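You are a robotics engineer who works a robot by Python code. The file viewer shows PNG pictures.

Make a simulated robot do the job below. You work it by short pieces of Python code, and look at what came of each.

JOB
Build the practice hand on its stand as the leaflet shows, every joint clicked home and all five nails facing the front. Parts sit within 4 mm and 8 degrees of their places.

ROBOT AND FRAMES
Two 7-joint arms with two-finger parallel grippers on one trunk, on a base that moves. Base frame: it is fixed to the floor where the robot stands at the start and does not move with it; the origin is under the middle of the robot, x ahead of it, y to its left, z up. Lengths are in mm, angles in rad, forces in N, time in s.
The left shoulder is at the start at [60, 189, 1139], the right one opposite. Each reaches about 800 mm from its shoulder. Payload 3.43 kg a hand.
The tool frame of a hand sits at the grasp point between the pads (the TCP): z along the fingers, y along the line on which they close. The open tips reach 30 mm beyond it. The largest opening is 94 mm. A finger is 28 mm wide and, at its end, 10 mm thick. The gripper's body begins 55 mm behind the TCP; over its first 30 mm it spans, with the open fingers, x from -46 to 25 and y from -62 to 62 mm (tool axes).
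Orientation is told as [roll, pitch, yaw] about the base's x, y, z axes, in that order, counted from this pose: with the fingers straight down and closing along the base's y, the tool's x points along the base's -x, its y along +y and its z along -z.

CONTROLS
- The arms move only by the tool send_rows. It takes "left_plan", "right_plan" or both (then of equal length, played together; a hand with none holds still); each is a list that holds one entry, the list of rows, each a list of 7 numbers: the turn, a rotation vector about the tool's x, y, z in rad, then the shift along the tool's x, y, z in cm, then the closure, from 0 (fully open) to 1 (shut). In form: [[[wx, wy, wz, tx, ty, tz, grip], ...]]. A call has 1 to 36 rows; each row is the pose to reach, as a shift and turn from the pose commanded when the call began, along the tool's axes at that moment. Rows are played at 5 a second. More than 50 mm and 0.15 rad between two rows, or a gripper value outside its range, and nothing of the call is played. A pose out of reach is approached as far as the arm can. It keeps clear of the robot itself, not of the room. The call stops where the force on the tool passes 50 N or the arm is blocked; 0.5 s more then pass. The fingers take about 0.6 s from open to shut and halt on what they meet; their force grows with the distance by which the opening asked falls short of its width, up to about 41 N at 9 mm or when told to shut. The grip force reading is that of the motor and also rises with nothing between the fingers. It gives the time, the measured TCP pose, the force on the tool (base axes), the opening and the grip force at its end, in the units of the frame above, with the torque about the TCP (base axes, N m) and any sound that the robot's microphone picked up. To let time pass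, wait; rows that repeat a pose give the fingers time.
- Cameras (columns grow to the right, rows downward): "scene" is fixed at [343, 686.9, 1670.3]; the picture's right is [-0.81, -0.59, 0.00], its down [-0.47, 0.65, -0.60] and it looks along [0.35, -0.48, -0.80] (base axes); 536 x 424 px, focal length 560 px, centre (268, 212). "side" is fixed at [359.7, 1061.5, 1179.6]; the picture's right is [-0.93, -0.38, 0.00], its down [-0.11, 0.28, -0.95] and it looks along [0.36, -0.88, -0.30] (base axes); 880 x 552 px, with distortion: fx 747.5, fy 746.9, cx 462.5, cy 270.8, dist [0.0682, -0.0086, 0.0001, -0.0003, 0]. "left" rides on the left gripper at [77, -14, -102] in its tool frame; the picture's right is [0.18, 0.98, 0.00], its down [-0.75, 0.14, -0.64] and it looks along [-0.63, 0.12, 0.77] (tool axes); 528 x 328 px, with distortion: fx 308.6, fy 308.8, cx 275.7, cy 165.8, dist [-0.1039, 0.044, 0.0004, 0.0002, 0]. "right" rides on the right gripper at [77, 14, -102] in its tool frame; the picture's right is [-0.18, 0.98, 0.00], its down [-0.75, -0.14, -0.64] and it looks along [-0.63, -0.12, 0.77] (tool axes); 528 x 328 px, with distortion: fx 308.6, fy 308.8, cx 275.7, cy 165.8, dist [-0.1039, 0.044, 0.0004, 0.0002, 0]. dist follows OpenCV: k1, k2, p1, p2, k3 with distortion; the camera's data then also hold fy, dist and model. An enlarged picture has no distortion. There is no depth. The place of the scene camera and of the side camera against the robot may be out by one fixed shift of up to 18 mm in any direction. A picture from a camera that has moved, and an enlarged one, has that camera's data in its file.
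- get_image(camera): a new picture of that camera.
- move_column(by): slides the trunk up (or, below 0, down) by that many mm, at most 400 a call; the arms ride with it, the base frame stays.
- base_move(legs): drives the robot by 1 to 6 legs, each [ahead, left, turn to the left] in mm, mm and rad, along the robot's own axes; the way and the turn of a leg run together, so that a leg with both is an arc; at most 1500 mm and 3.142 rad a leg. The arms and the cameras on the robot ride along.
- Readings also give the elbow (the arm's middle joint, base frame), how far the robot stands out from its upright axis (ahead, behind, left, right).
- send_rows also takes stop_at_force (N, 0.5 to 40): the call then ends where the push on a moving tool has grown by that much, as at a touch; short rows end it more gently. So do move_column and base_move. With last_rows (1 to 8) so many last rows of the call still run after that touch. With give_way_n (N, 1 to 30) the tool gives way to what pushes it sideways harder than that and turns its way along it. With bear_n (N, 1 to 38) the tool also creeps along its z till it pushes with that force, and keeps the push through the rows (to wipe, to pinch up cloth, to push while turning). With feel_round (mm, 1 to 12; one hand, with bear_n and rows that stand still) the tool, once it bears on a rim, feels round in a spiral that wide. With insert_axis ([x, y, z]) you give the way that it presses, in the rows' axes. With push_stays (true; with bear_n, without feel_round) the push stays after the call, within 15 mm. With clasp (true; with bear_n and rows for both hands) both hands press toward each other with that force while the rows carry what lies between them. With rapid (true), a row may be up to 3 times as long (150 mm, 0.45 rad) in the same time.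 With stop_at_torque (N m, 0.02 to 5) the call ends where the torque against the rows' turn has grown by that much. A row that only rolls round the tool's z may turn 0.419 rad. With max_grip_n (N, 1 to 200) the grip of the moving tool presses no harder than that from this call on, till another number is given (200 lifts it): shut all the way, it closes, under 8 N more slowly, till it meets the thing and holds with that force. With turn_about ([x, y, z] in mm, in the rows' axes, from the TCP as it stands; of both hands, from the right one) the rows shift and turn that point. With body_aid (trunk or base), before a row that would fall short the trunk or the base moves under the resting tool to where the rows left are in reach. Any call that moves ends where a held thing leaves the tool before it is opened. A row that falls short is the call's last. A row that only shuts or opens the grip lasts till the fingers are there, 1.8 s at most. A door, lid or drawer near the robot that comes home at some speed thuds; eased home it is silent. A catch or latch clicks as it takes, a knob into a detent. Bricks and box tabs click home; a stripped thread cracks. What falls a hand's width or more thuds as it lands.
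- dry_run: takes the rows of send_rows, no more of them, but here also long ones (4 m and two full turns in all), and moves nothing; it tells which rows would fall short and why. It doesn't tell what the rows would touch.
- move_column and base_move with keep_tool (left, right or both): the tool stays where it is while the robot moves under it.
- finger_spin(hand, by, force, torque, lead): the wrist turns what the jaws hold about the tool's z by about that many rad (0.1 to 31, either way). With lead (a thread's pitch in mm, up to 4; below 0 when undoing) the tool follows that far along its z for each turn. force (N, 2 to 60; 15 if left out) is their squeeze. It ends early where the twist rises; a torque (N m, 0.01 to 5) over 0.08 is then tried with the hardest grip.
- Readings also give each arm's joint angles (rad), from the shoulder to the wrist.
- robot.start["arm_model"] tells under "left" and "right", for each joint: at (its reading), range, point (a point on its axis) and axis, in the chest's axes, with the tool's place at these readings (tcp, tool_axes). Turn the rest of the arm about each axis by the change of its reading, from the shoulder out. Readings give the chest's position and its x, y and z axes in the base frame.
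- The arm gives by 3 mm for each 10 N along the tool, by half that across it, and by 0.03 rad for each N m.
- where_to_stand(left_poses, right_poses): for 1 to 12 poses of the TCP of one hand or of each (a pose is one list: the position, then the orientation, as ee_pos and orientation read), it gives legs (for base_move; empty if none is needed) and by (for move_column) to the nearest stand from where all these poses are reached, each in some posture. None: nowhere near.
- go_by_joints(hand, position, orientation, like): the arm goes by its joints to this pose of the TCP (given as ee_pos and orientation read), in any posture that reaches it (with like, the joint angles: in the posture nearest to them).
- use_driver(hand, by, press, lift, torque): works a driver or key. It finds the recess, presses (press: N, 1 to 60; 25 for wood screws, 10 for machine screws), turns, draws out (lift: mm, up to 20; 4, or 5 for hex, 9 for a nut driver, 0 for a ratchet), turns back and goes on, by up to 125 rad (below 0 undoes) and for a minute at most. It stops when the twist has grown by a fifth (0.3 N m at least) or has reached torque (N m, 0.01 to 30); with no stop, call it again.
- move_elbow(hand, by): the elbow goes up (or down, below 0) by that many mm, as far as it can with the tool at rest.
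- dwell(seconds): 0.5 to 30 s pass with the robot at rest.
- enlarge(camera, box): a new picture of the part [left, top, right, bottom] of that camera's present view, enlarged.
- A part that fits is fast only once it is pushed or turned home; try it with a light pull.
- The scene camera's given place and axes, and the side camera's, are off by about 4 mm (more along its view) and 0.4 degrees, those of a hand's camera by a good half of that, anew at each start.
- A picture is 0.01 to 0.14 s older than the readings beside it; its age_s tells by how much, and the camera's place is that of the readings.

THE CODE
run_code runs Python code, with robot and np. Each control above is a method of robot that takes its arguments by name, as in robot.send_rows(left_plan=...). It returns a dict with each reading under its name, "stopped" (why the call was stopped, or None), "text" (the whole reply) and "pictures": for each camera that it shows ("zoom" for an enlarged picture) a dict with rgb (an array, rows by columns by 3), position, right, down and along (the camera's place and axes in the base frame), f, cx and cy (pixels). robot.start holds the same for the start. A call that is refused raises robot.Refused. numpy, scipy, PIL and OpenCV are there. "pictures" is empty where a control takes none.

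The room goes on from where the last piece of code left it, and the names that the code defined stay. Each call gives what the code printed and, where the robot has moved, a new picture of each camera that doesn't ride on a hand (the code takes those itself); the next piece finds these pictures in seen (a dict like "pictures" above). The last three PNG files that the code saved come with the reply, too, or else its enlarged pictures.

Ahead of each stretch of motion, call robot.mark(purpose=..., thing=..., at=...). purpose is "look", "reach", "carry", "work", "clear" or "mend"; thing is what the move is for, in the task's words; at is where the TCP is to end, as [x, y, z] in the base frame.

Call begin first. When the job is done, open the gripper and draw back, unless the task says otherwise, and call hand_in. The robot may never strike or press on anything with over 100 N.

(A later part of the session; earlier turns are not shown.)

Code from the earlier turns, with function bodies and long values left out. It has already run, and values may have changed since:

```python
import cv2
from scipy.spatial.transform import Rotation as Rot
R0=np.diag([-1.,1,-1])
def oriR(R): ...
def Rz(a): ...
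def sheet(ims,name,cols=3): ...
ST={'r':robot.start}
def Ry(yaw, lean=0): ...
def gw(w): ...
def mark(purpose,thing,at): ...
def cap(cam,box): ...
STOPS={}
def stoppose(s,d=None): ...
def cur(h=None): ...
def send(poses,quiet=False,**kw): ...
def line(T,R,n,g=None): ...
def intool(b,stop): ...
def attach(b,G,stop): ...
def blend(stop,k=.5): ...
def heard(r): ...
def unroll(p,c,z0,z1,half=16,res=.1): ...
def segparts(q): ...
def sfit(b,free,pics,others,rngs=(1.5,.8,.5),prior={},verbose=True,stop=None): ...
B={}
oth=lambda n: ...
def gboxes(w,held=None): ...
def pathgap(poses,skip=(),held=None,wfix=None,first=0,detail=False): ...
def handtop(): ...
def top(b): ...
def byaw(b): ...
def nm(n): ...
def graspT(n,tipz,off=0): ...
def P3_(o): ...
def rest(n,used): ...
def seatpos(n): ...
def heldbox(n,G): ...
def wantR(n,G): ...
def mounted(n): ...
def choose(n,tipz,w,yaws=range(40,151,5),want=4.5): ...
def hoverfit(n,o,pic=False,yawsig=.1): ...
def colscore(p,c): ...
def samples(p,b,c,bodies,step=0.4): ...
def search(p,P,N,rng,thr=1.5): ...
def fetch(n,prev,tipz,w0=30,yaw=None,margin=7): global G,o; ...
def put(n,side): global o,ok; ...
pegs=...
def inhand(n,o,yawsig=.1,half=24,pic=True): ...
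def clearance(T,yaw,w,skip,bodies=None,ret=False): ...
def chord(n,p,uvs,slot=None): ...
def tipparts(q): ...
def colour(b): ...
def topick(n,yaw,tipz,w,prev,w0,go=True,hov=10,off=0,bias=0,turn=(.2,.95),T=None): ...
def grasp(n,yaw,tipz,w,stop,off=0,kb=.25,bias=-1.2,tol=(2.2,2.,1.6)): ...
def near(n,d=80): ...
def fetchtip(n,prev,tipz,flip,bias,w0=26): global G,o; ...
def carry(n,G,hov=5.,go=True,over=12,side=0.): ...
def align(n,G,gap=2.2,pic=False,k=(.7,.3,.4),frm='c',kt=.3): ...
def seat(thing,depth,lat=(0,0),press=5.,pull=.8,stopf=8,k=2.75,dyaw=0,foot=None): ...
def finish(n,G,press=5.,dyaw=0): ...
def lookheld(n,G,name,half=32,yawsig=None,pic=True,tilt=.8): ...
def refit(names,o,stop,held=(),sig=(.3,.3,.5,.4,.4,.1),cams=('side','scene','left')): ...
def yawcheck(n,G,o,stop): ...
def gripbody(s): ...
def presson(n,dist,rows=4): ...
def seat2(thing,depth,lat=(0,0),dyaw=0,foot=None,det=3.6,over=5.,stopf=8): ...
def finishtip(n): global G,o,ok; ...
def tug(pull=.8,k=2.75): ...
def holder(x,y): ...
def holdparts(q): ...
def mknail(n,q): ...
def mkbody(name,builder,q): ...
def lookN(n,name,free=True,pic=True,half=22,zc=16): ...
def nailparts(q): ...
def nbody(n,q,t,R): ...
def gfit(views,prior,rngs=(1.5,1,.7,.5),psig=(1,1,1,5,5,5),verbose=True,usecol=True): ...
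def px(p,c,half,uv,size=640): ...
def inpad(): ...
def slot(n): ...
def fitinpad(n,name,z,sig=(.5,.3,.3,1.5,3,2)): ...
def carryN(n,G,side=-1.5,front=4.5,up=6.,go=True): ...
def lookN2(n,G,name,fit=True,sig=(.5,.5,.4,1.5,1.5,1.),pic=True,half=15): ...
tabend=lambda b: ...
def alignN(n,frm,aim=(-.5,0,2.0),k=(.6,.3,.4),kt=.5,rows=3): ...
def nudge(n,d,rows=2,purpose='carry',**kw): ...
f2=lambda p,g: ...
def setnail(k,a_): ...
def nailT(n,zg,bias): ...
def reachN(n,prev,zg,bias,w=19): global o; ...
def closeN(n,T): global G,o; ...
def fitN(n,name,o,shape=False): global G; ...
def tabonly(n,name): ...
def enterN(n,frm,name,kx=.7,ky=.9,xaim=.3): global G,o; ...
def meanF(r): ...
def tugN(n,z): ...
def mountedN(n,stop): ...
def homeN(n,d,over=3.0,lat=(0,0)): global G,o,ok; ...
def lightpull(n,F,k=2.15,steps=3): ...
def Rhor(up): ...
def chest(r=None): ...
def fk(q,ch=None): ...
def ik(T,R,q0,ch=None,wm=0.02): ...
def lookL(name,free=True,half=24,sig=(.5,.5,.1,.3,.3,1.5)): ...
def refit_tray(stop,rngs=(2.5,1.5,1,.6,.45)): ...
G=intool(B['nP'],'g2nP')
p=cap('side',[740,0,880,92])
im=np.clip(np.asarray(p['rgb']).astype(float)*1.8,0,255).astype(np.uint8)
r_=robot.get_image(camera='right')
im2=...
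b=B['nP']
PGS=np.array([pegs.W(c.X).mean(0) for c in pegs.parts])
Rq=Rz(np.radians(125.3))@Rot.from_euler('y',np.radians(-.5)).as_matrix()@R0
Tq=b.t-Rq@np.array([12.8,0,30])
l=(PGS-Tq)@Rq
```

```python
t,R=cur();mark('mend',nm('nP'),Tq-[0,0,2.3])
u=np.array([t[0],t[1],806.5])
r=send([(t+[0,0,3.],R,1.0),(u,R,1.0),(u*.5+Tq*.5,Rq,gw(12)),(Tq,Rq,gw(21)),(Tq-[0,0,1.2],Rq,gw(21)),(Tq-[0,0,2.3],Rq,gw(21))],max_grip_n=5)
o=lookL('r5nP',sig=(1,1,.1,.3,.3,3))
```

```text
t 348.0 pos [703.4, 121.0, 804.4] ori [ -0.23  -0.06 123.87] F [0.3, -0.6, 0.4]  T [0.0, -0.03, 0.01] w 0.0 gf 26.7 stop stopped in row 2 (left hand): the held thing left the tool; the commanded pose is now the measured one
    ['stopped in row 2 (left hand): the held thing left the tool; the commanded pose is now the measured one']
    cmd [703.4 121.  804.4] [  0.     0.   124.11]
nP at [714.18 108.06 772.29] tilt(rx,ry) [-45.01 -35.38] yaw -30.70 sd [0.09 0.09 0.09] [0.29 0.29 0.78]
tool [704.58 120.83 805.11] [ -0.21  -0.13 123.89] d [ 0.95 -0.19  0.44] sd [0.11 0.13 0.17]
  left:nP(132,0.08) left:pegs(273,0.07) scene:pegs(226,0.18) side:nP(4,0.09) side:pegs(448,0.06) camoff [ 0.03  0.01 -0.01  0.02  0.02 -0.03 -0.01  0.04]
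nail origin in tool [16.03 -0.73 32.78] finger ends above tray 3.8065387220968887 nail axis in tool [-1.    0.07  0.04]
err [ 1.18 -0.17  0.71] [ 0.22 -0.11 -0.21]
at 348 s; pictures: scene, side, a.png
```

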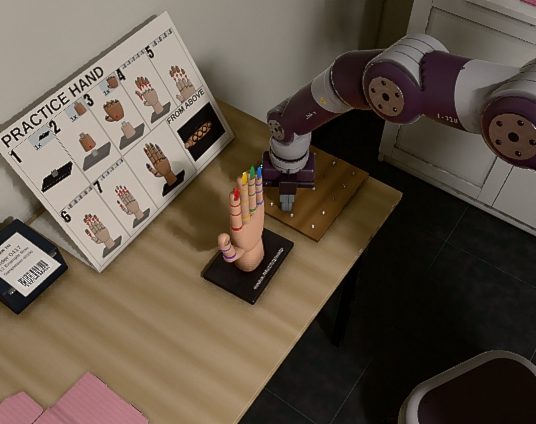

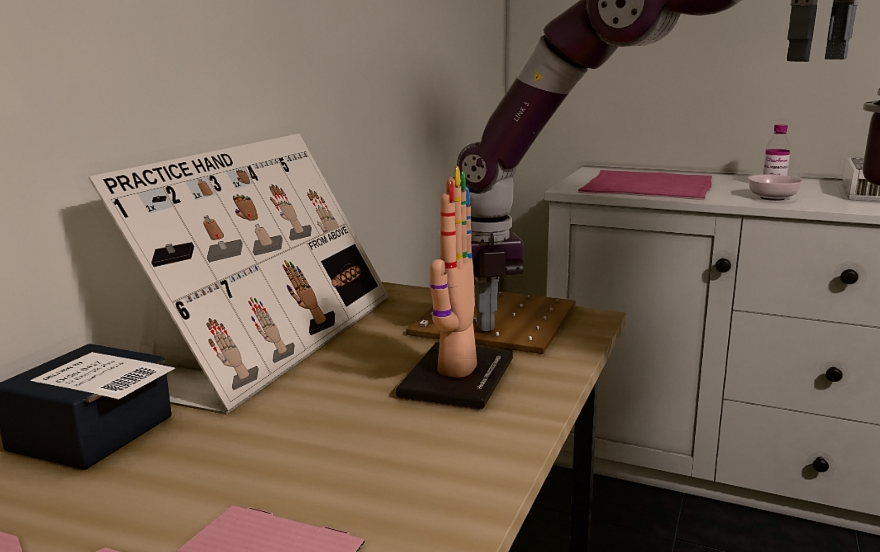

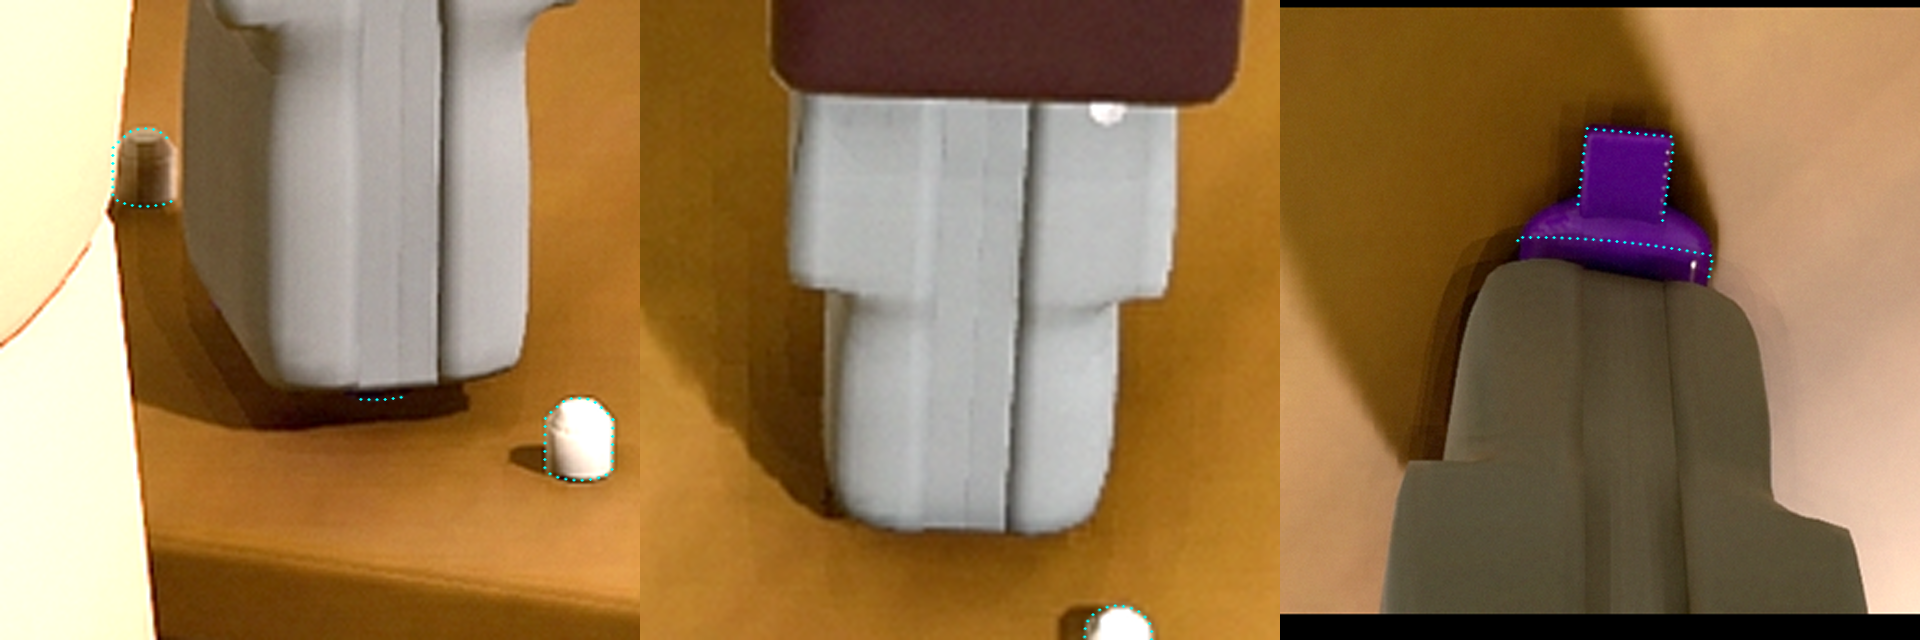

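```python
t,R=cur();b=B['nP'];Rq=Rz(np.radians(126))@Rot.from_euler('y',np.radians(-.5)).as_matrix()@R0
Tq=b.t-Rq@np.array([12.8,0,30]);Tq[2]=805.5;Tq[:2]-=[.5,0];mark('mend',nm('nP'),Tq-[0,0,1.5])
u=t+[0,0,1.3]
r=send([(u,R,gw(6)),(u*.6+Tq*.4,Rq,gw(21)),(Tq,Rq,gw(21)),(Tq-[0,0,.8],Rq,gw(21)),(Tq-[0,0,1.5],Rq,gw(21))],max_grip_n=5)
o=lookL('r6nP',sig=(1,1,.1,.3,.3,3))
```

```text
t 349.2 pos [707.9, 119.0, 804.0] ori [ -0.52  -0.29 125.82] F [-0.4, 0.5, -0.5]  T [0.02, 0.03, 0.01] w 21.2 gf 0.1 stop None
    cmd [706.31 118.2  804.  ] [  0.   -0.5 126. ]
nP at [714.74 107.77 772.29] tilt(rx,ry) [-44.32 -36.24] yaw -28.65 sd [0.06 0.07 0.06] [0.21 0.25 0.18]
tool [708.44 117.92 805.04] [ -0.43  -0.31 125.7 ] d [ 0.72 -0.5   1.11] sd [0.11 0.13 0.17]
  left:nP(327,0.07) left:pegs(222,0.09) scene:nP(169,0.08) scene:pegs(267,0.16) side:nP(96,0.07) side:pegs(438,0.06) camoff [ 0.01  0.02 -0.03  0.07  0.02 -0.02 -0.02  0.01]
nail origin in tool [12.1   1.06 32.67] finger ends above tray 3.7369052147513457 nail axis in tool [-1.    0.06  0.05]
err [ 2.13 -0.28  1.04] [ 0.09 -0.46 -0.3 ]
at 349 s; pictures: scene, side, a.png
```

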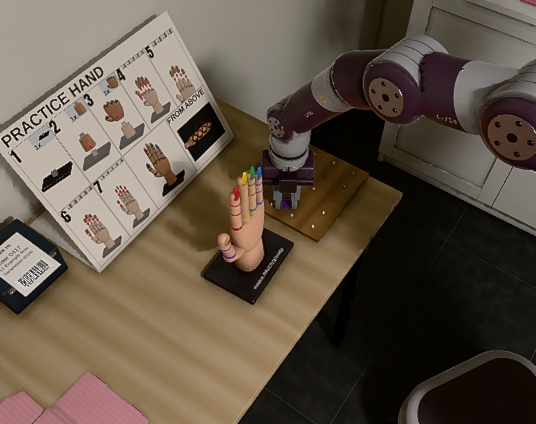

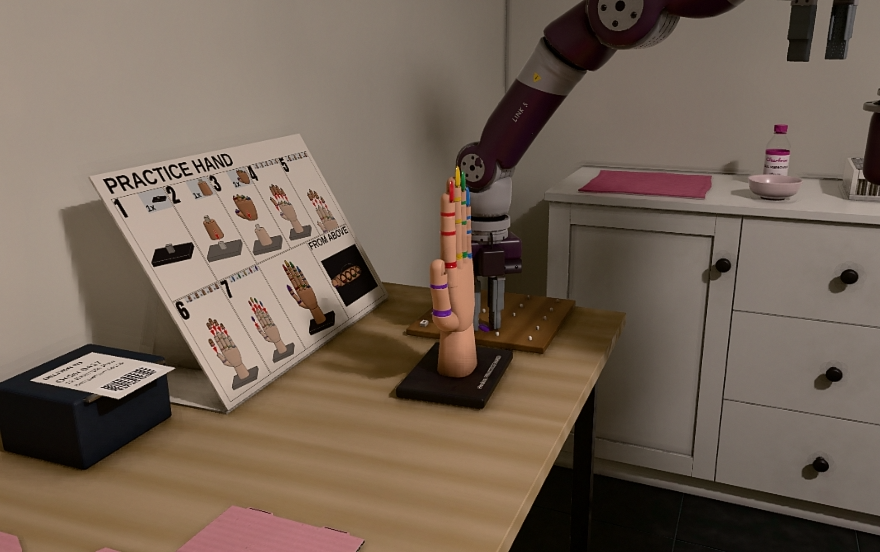

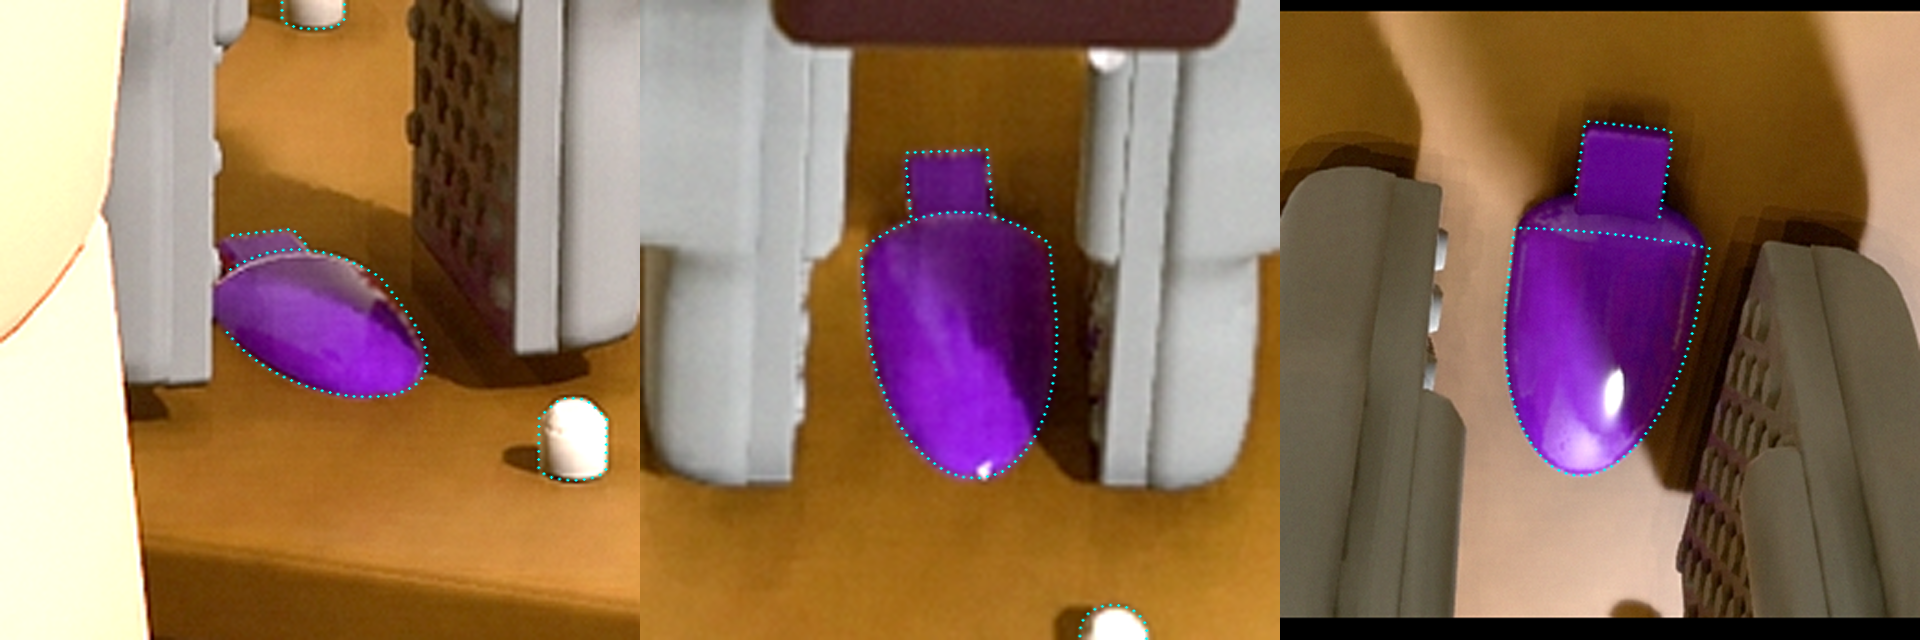

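```python
b=B['nP'];ta,Ra=stoppose(STOPS['r6nP']);t,R=cur()
yawN=np.degrees(np.arctan2(b.R[1,2],b.R[0,2]));print(yawN)
Rw=Rz(np.radians(yawN))@Rot.from_euler('y',np.radians(-.45)).as_matrix()@R0
Tw=b.t-Rw@np.array([12.6,0,30]);Tw[2]=801.8
dR=Rot.from_rotvec(.85*Rot.from_matrix(Rw@Ra.T).as_rotvec()).as_matrix()
dR=Rot.from_rotvec(Rot.from_matrix(Rw@Ra.T).as_rotvec()*[.7,.7,1]).as_matrix()
Rq=dR@R;d=Tw-ta;print(d,np.degrees(oriR(Rq)))
d[:2]*=.8
mark('mend',nm('nP'),Tw)
Rh_=line(t,Rq,2)[0][1]
r=send([(t+d*[.6,.6,.15],Rh_,ST['g']),(t+d*[1,1,.4],Rq,ST['g']),(t+d*[1,1,.65],Rq,ST['g']),(t+d*[1,1,.85],Rq,ST['g']),(t+d,Rq,ST['g'])],stop_at_force=3)
o=lookL('r7nP',sig=(.3,.3,.1,.3,.3,.5))
```

```text
129.26710353205274
[-1.53 -0.58 -3.24] [  0.3   -0.6  129.57]
t 350.4 pos [705.4, 119.5, 802.0] ori [  0.17  -0.23 129.32] F [-0.4, 0.2, 0.1]  T [0.02, 0.02, 0.02] w 21.2 gf 0.0 stop None
    cmd [705.09 117.74 800.76] [  0.3   -0.6  129.57]
nP at [714.77 107.78 772.25] tilt(rx,ry) [-44.28 -36.29] yaw -27.44 sd [0.06 0.06 0.06] [0.22 0.25 0.17]
tool [706.15 117.87 801.9 ] [  0.2   -0.3  129.26] d [ 0.05 -1.13  0.95] sd [0.11 0.12 0.16]
  left:nP(324,0.08) left:pegs(257,0.12) scene:nP(157,0.06) scene:pegs(259,0.18) side:nP(71,0.09) side:pegs(429,0.06) camoff [ 0.01  0.09 -0.03  0.11  0.02 -0.02 -0.04  0.01]
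nail origin in tool [13.42 -0.39 29.57] finger ends above tray 0.5961794477610738 nail axis in tool [-1.    0.    0.05]
err [1.06 0.13 1.13] [-0.17 -0.27 -0.31]
at 350 s; pictures: scene, side, a.png
```

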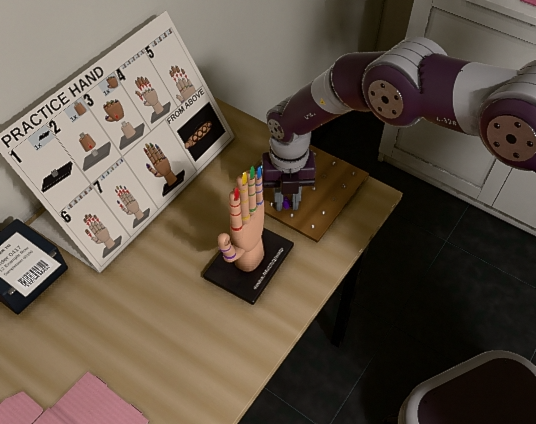

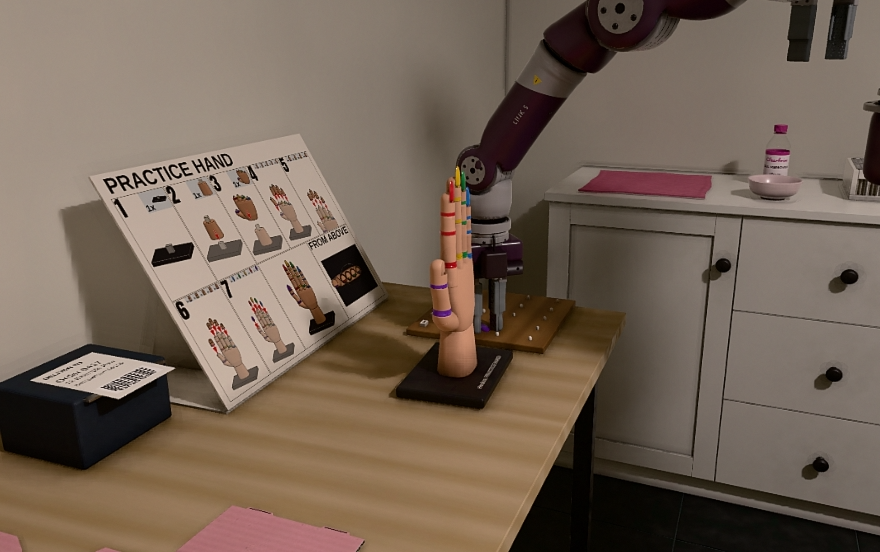

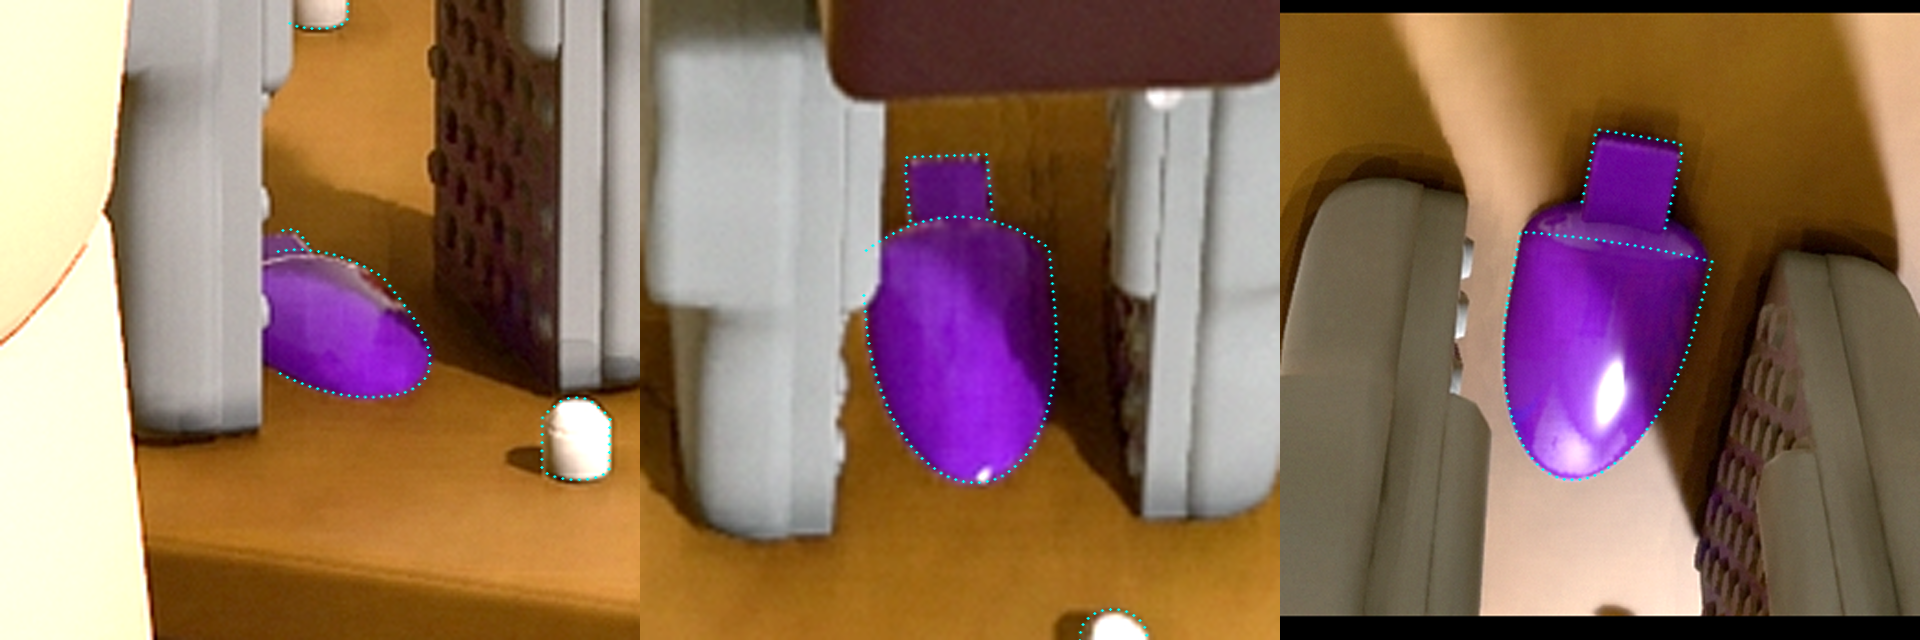

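```python
t,R=cur();mark('mend',nm('nP'),t-[0,0,.3])
r=send([(t-[0,0,d],R,ST['g']) for d in(.7,1.5,1.5,1.5)])
print(meanF(r),r['left_torque'])
o=lookL('r8nP',sig=(.3,.3,.1,.3,.3,.5))
```

```text
t 351.3 pos [705.4, 119.4, 801.9] ori [  0.06  -0.23 129.32] F [-1.0, 2.1, 5.8] [-1.53, 1.84, 5.22] T [0.0, -0.07, -0.03] w 21.2 gf 0.2 stop None
    cmd [705.09 117.74 799.26] [  0.3   -0.6  129.57]
[-1.53, 1.84, 5.22] [0.0, -0.07, -0.03]
nP at [714.77 107.77 772.23] tilt(rx,ry) [-44.28 -36.29] yaw -25.66 sd [0.05 0.06 0.06] [0.22 0.25 0.17]
tool [706.14 117.82 801.85] [  0.11  -0.3  129.28] d [ 0.05 -1.1   0.96] sd [0.11 0.12 0.16]
  left:nP(325,0.09) left:pegs(247,0.11) scene:nP(156,0.05) scene:pegs(256,0.19) side:nP(71,0.08) side:pegs(427,0.06) camoff [ 0.02  0.1  -0.03  0.11  0.02 -0.02 -0.04  0.01]
nail origin in tool [13.39 -0.37 29.55] finger ends above tray 0.5468594776328928 nail axis in tool [-1.    0.    0.05]
err [1.05 0.08 2.58] [-0.12 -0.34 -0.29]
at 351 s; pictures: scene, side, a.png
```

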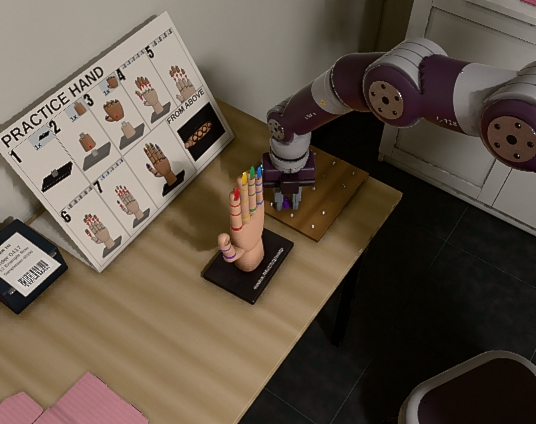

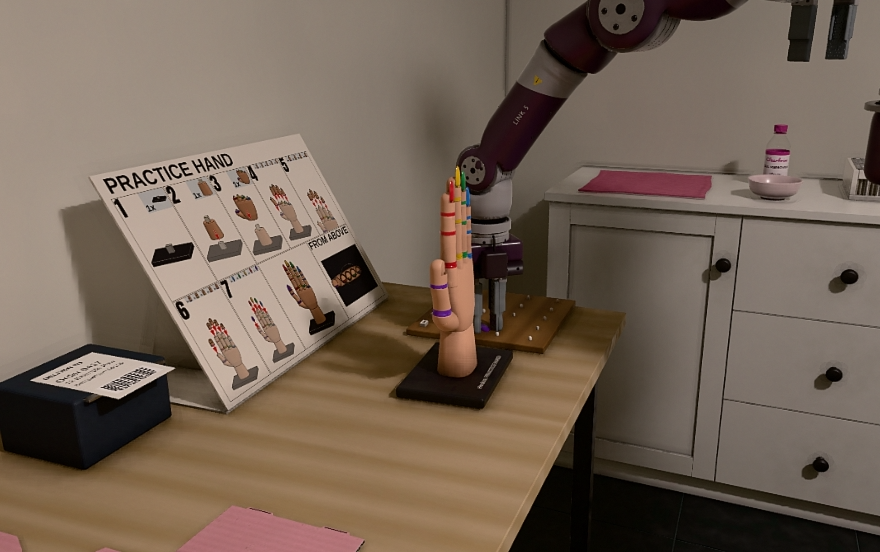

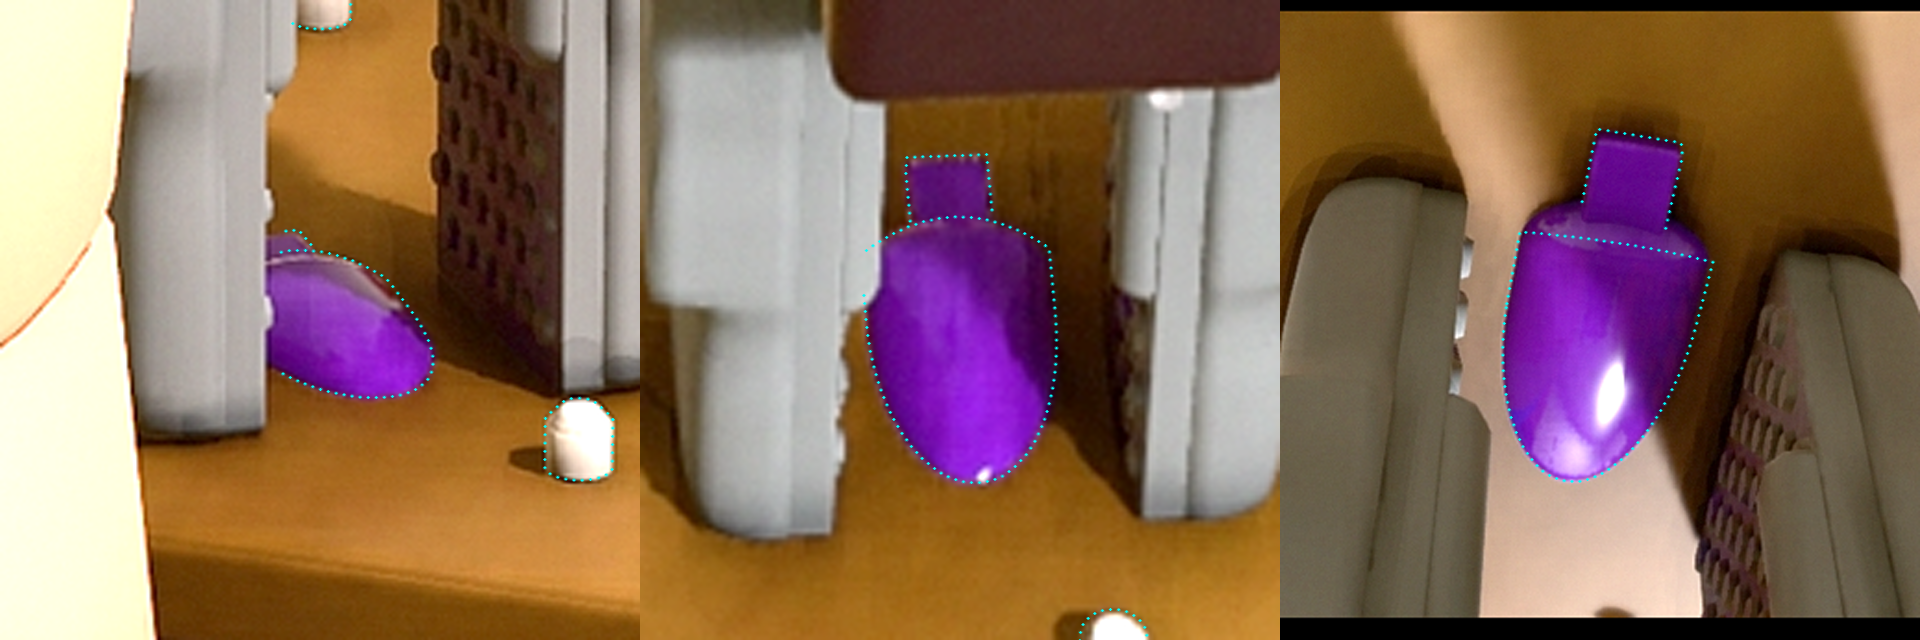

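```python
t,R=cur();t=t+[0,0,.3];mark('mend',nm('nP'),t+[0,0,2])
r=send([(t,R,gw(17))]+[(t,R,gw(11.8))]*4,max_grip_n=5)
print(meanF(r),r['left_torque'])
refit_tray('r8nP')
o=lookL('g5nP',sig=(.5,.5,.3,1,1,1.5))
```

```text
t 352.9 pos [706.9, 117.4, 801.7] ori [  0.06  -0.23 129.43] F [0.1, 1.7, 6.0] [-0.61, 1.66, 5.17] T [0.0, 0.0, -0.02] w 13.4 gf 4.5 stop None
    cmd [705.09 117.74 799.56] [  0.3   -0.6  129.57]
[-0.61, 1.66, 5.17] [0.0, 0.0, -0.02]
tray at [719.95  50.09 771.3 ] tilt(rx,ry) [ 0. -0.] yaw 0.00 sd [0.03 0.06 0.02] [0.01 0.01 0.02]
  scene:tray(637,0.12) side:tray(631,0.06) camoff [ 0.   -0.    0.   -0.01  0.    0.   -0.01 -0.01  0.    0.02]
nP at [715.02 107.57 772.49] tilt(rx,ry) [-44.2  -36.35] yaw -45.84 sd [0.06 0.07 0.1 ] [0.5  0.64 0.27]
tool [707.08 117.22 801.66] [  0.08  -0.26 129.35] d [0.51 0.59 0.8 ] sd [0.11 0.13 0.16]
  left:nP(168,0.09) left:pegs(261,0.08) scene:nP(83,0.10) scene:pegs(264,0.18) side:nP(40,0.07) side:pegs(404,0.05) camoff [ 0.03  0.06 -0.02  0.03  0.01 -0.    0.01 -0.01]
nail origin in tool [12.64 -0.06 29.11] finger ends above tray 0.3565371775868016 nail axis in tool [-1.    0.    0.05]
err [ 1.99 -0.52  2.09] [-0.12 -0.38 -0.22]
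at 353 s; pictures: scene, side, a.png
```

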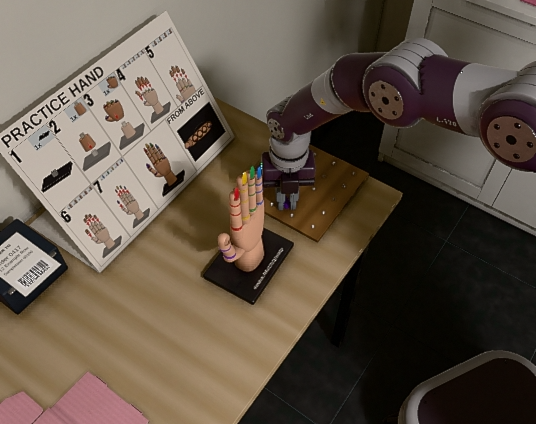

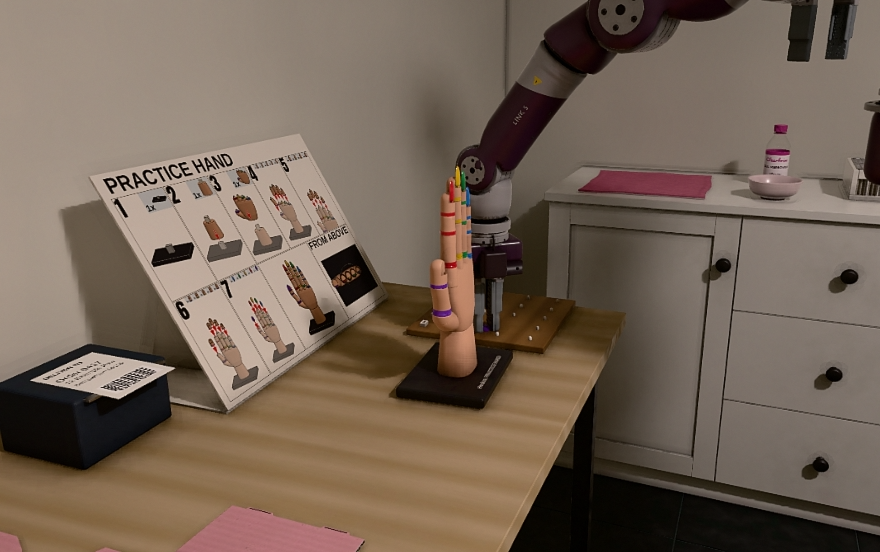

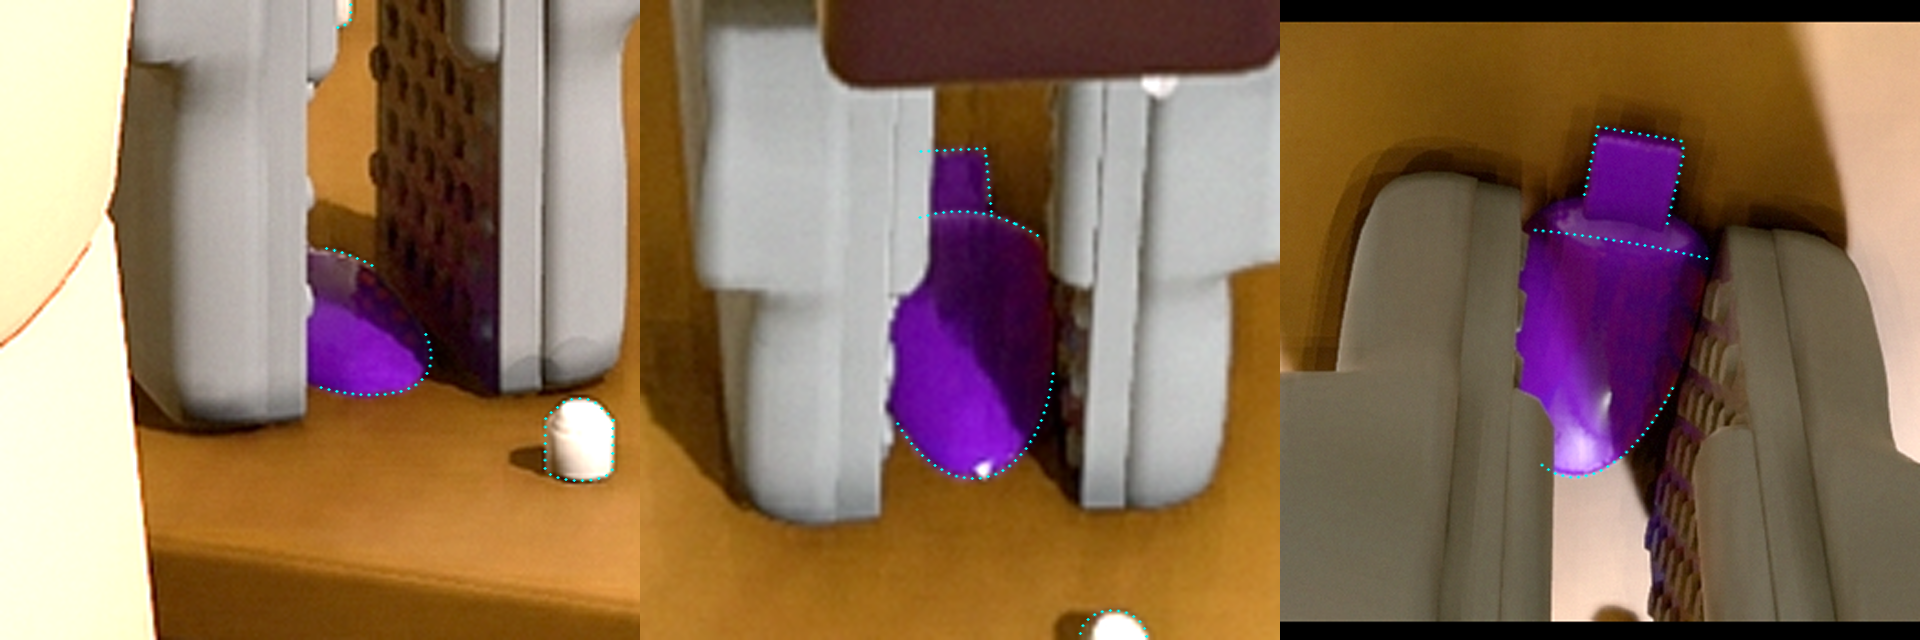

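```python
G=intool(B['nP'],'g5nP');G5=G;t,R=cur();mark('carry',nm('nP'),t+[0,0,9])
r=send([(t+[0,0,d],R,ST['g']) for d in(1.2,2.6,5,8,9)])
attach(B['nP'],G,'g5nP');B['nP'].t=B['nP'].t+[0,0,6.8]
o=lookL('l5nP',sig=(.5,.5,.5,1,1,1.5));print(intool(B['nP'],'l5nP'));oA=o
```

```text
t 354.2 pos [704.7, 117.3, 807.8] ori [  0.17  -0.34 129.43] F [-0.1, -0.3, -0.2]  T [-0.05, -0.02, 0.02] w 13.4 gf 3.6 stop None
    cmd [705.09 117.74 808.56] [  0.3   -0.6  129.57]
nP at [714.05 107.96 778.79] tilt(rx,ry) [-44.23 -36.33] yaw -55.04 sd [0.06 0.07 0.11] [0.53 0.63 0.25]
tool [706.06 117.69 807.95] [  0.19  -0.37 129.35] d [ 0.76 -0.3   0.2 ] sd [0.11 0.13 0.17]
  left:nP(175,0.05) left:pegs(264,0.10) scene:nP(86,0.07) scene:pegs(251,0.14) side:nP(40,0.09) side:pegs(399,0.05) camoff [ 0.03 -0.01 -0.01 -0.03  0.   -0.01  0.01  0.02]
nail origin in tool [12.78 -0.1  29.07] finger ends above tray 6.6455782942592805 nail axis in tool [-1.    0.    0.05]
err [ 0.97 -0.05 -0.62] [-0.11 -0.24 -0.22]
(array([12.78, -0.1 , 29.07]), array([[ 0.05,  0.  , -1.  ],
       [ 0.  ,  1.  ,  0.  ],
       [ 1.  , -0.  ,  0.05]]))
at 354 s; pictures: scene, side, a.png
```

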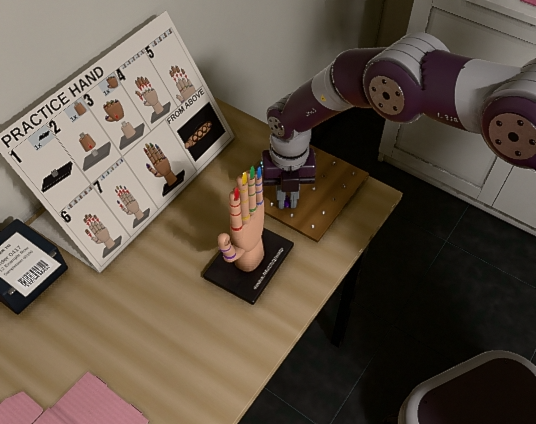

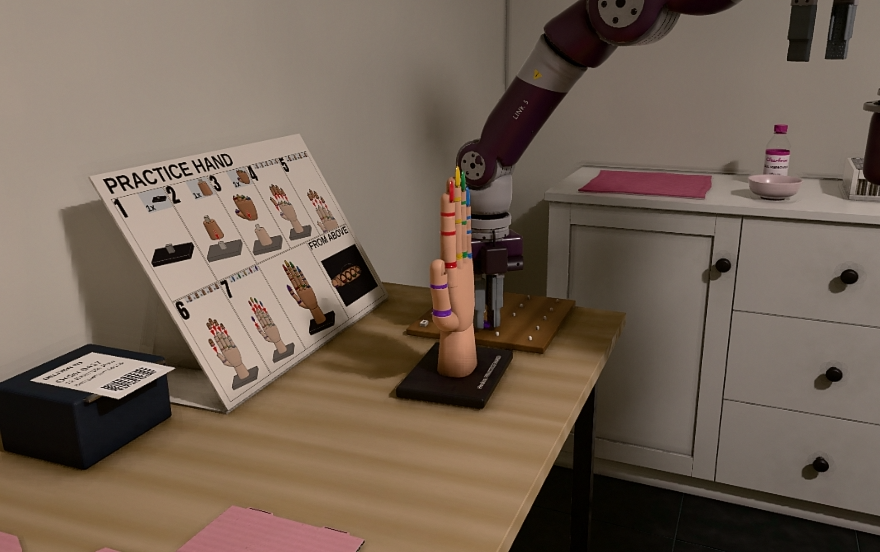

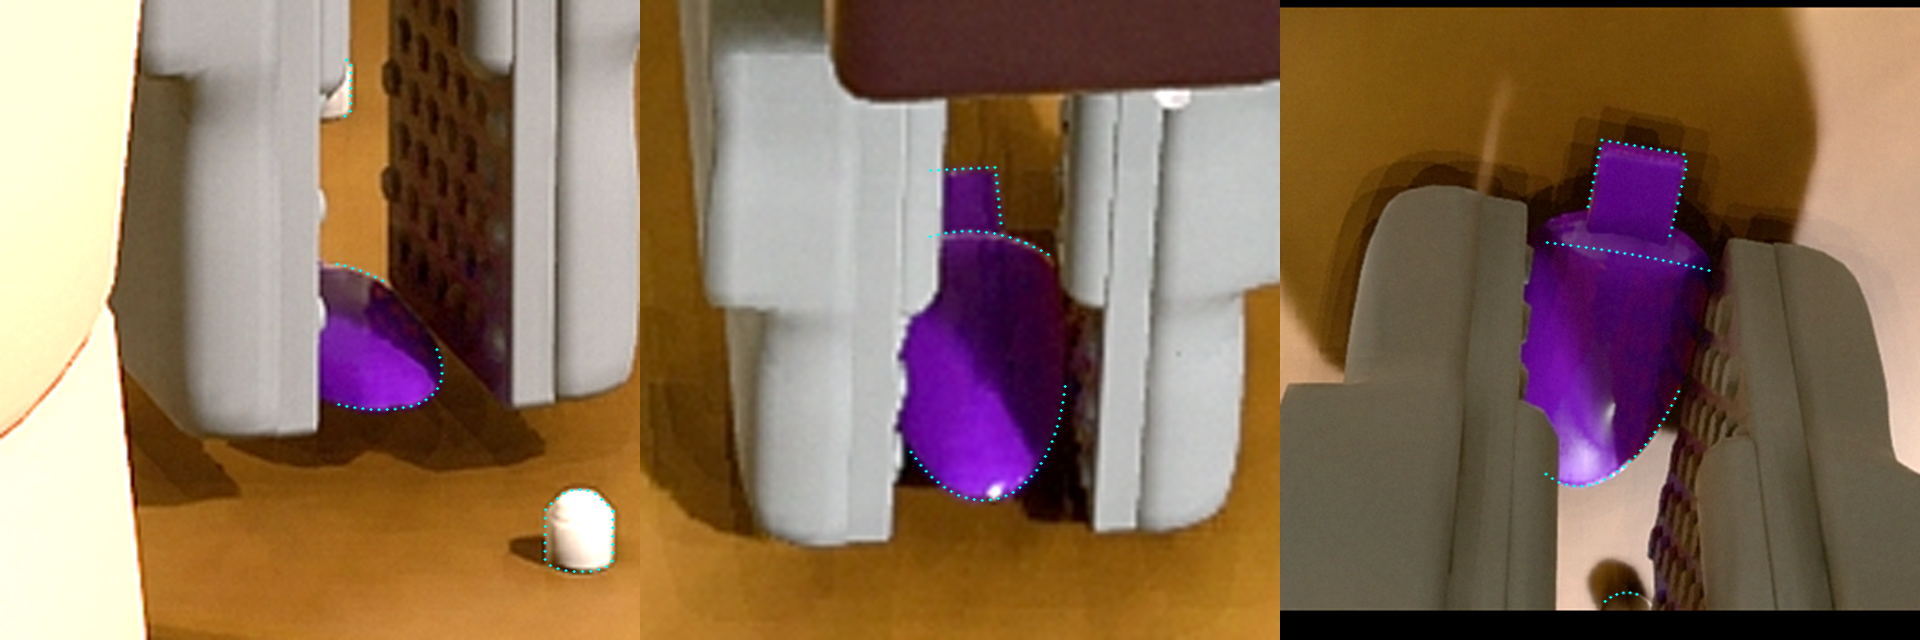

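```python
r=robot.dwell(seconds=3);ST['r']=r;print(r['left_gripper_width'],r['left_finger_force'],r['left_ee_pos'],r['time'])
o=lookL('l6nP',sig=(.5,.5,.5,1,1,1.5));G=intool(B['nP'],'l6nP');print(G)
def purp(p):
    a=np.asarray(p['rgb']).astype(float);m=np.clip((a[...,2]-a[...,1]-8)/15,0,1)*(a[...,2]>a[...,0]*.9);ys,xs=np.mgrid[:m.shape[0],:m.shape[1]];return m.sum(),(m*xs).sum()/m.sum(),(m*ys).sum()/m.sum(),p['cx'],p['cy'],p['f']
print(purp(oA['zoom']),purp(o['zoom']))
```

```text
13.4 3.8 [704.8, 117.3, 807.7] 357.2
nP at [714.18 107.88 778.73] tilt(rx,ry) [-44.2  -36.35] yaw -62.68 sd [0.06 0.07 0.11] [0.54 0.63 0.25]
tool [706.18 117.62 807.84] [  0.2   -0.38 129.37] d [ 0.78 -0.38  0.18] sd [0.11 0.13 0.17]
  left:nP(176,0.05) left:pegs(266,0.09) scene:nP(82,0.06) scene:pegs(264,0.17) side:nP(39,0.09) side:pegs(414,0.05) camoff [ 0.03 -0.02 -0.    0.03 -0.   -0.02  0.01  0.03]
nail origin in tool [12.8  -0.11 29.02] finger ends above tray 6.535301700649143 nail axis in tool [-1.    0.    0.06]
err [ 1.09 -0.12 -0.73] [-0.11 -0.22 -0.2 ]
(array([12.8 , -0.11, 29.02]), array([[ 0.06,  0.  , -1.  ],
       [ 0.01,  1.  ,  0.  ],
       [ 1.  , -0.01,  0.06]]))
(np.float64(11845.733333333334), np.float64(270.15575228211566), np.float64(165.1278885224497), 263.0, 364.5, 1034.7) (np.float64(12053.466666666667), np.float64(266.7918883640668), np.float64(160.20583290007855), 259.5, 360.2, 1039.3)
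at 357 s; pictures: scene, side, a.png
```

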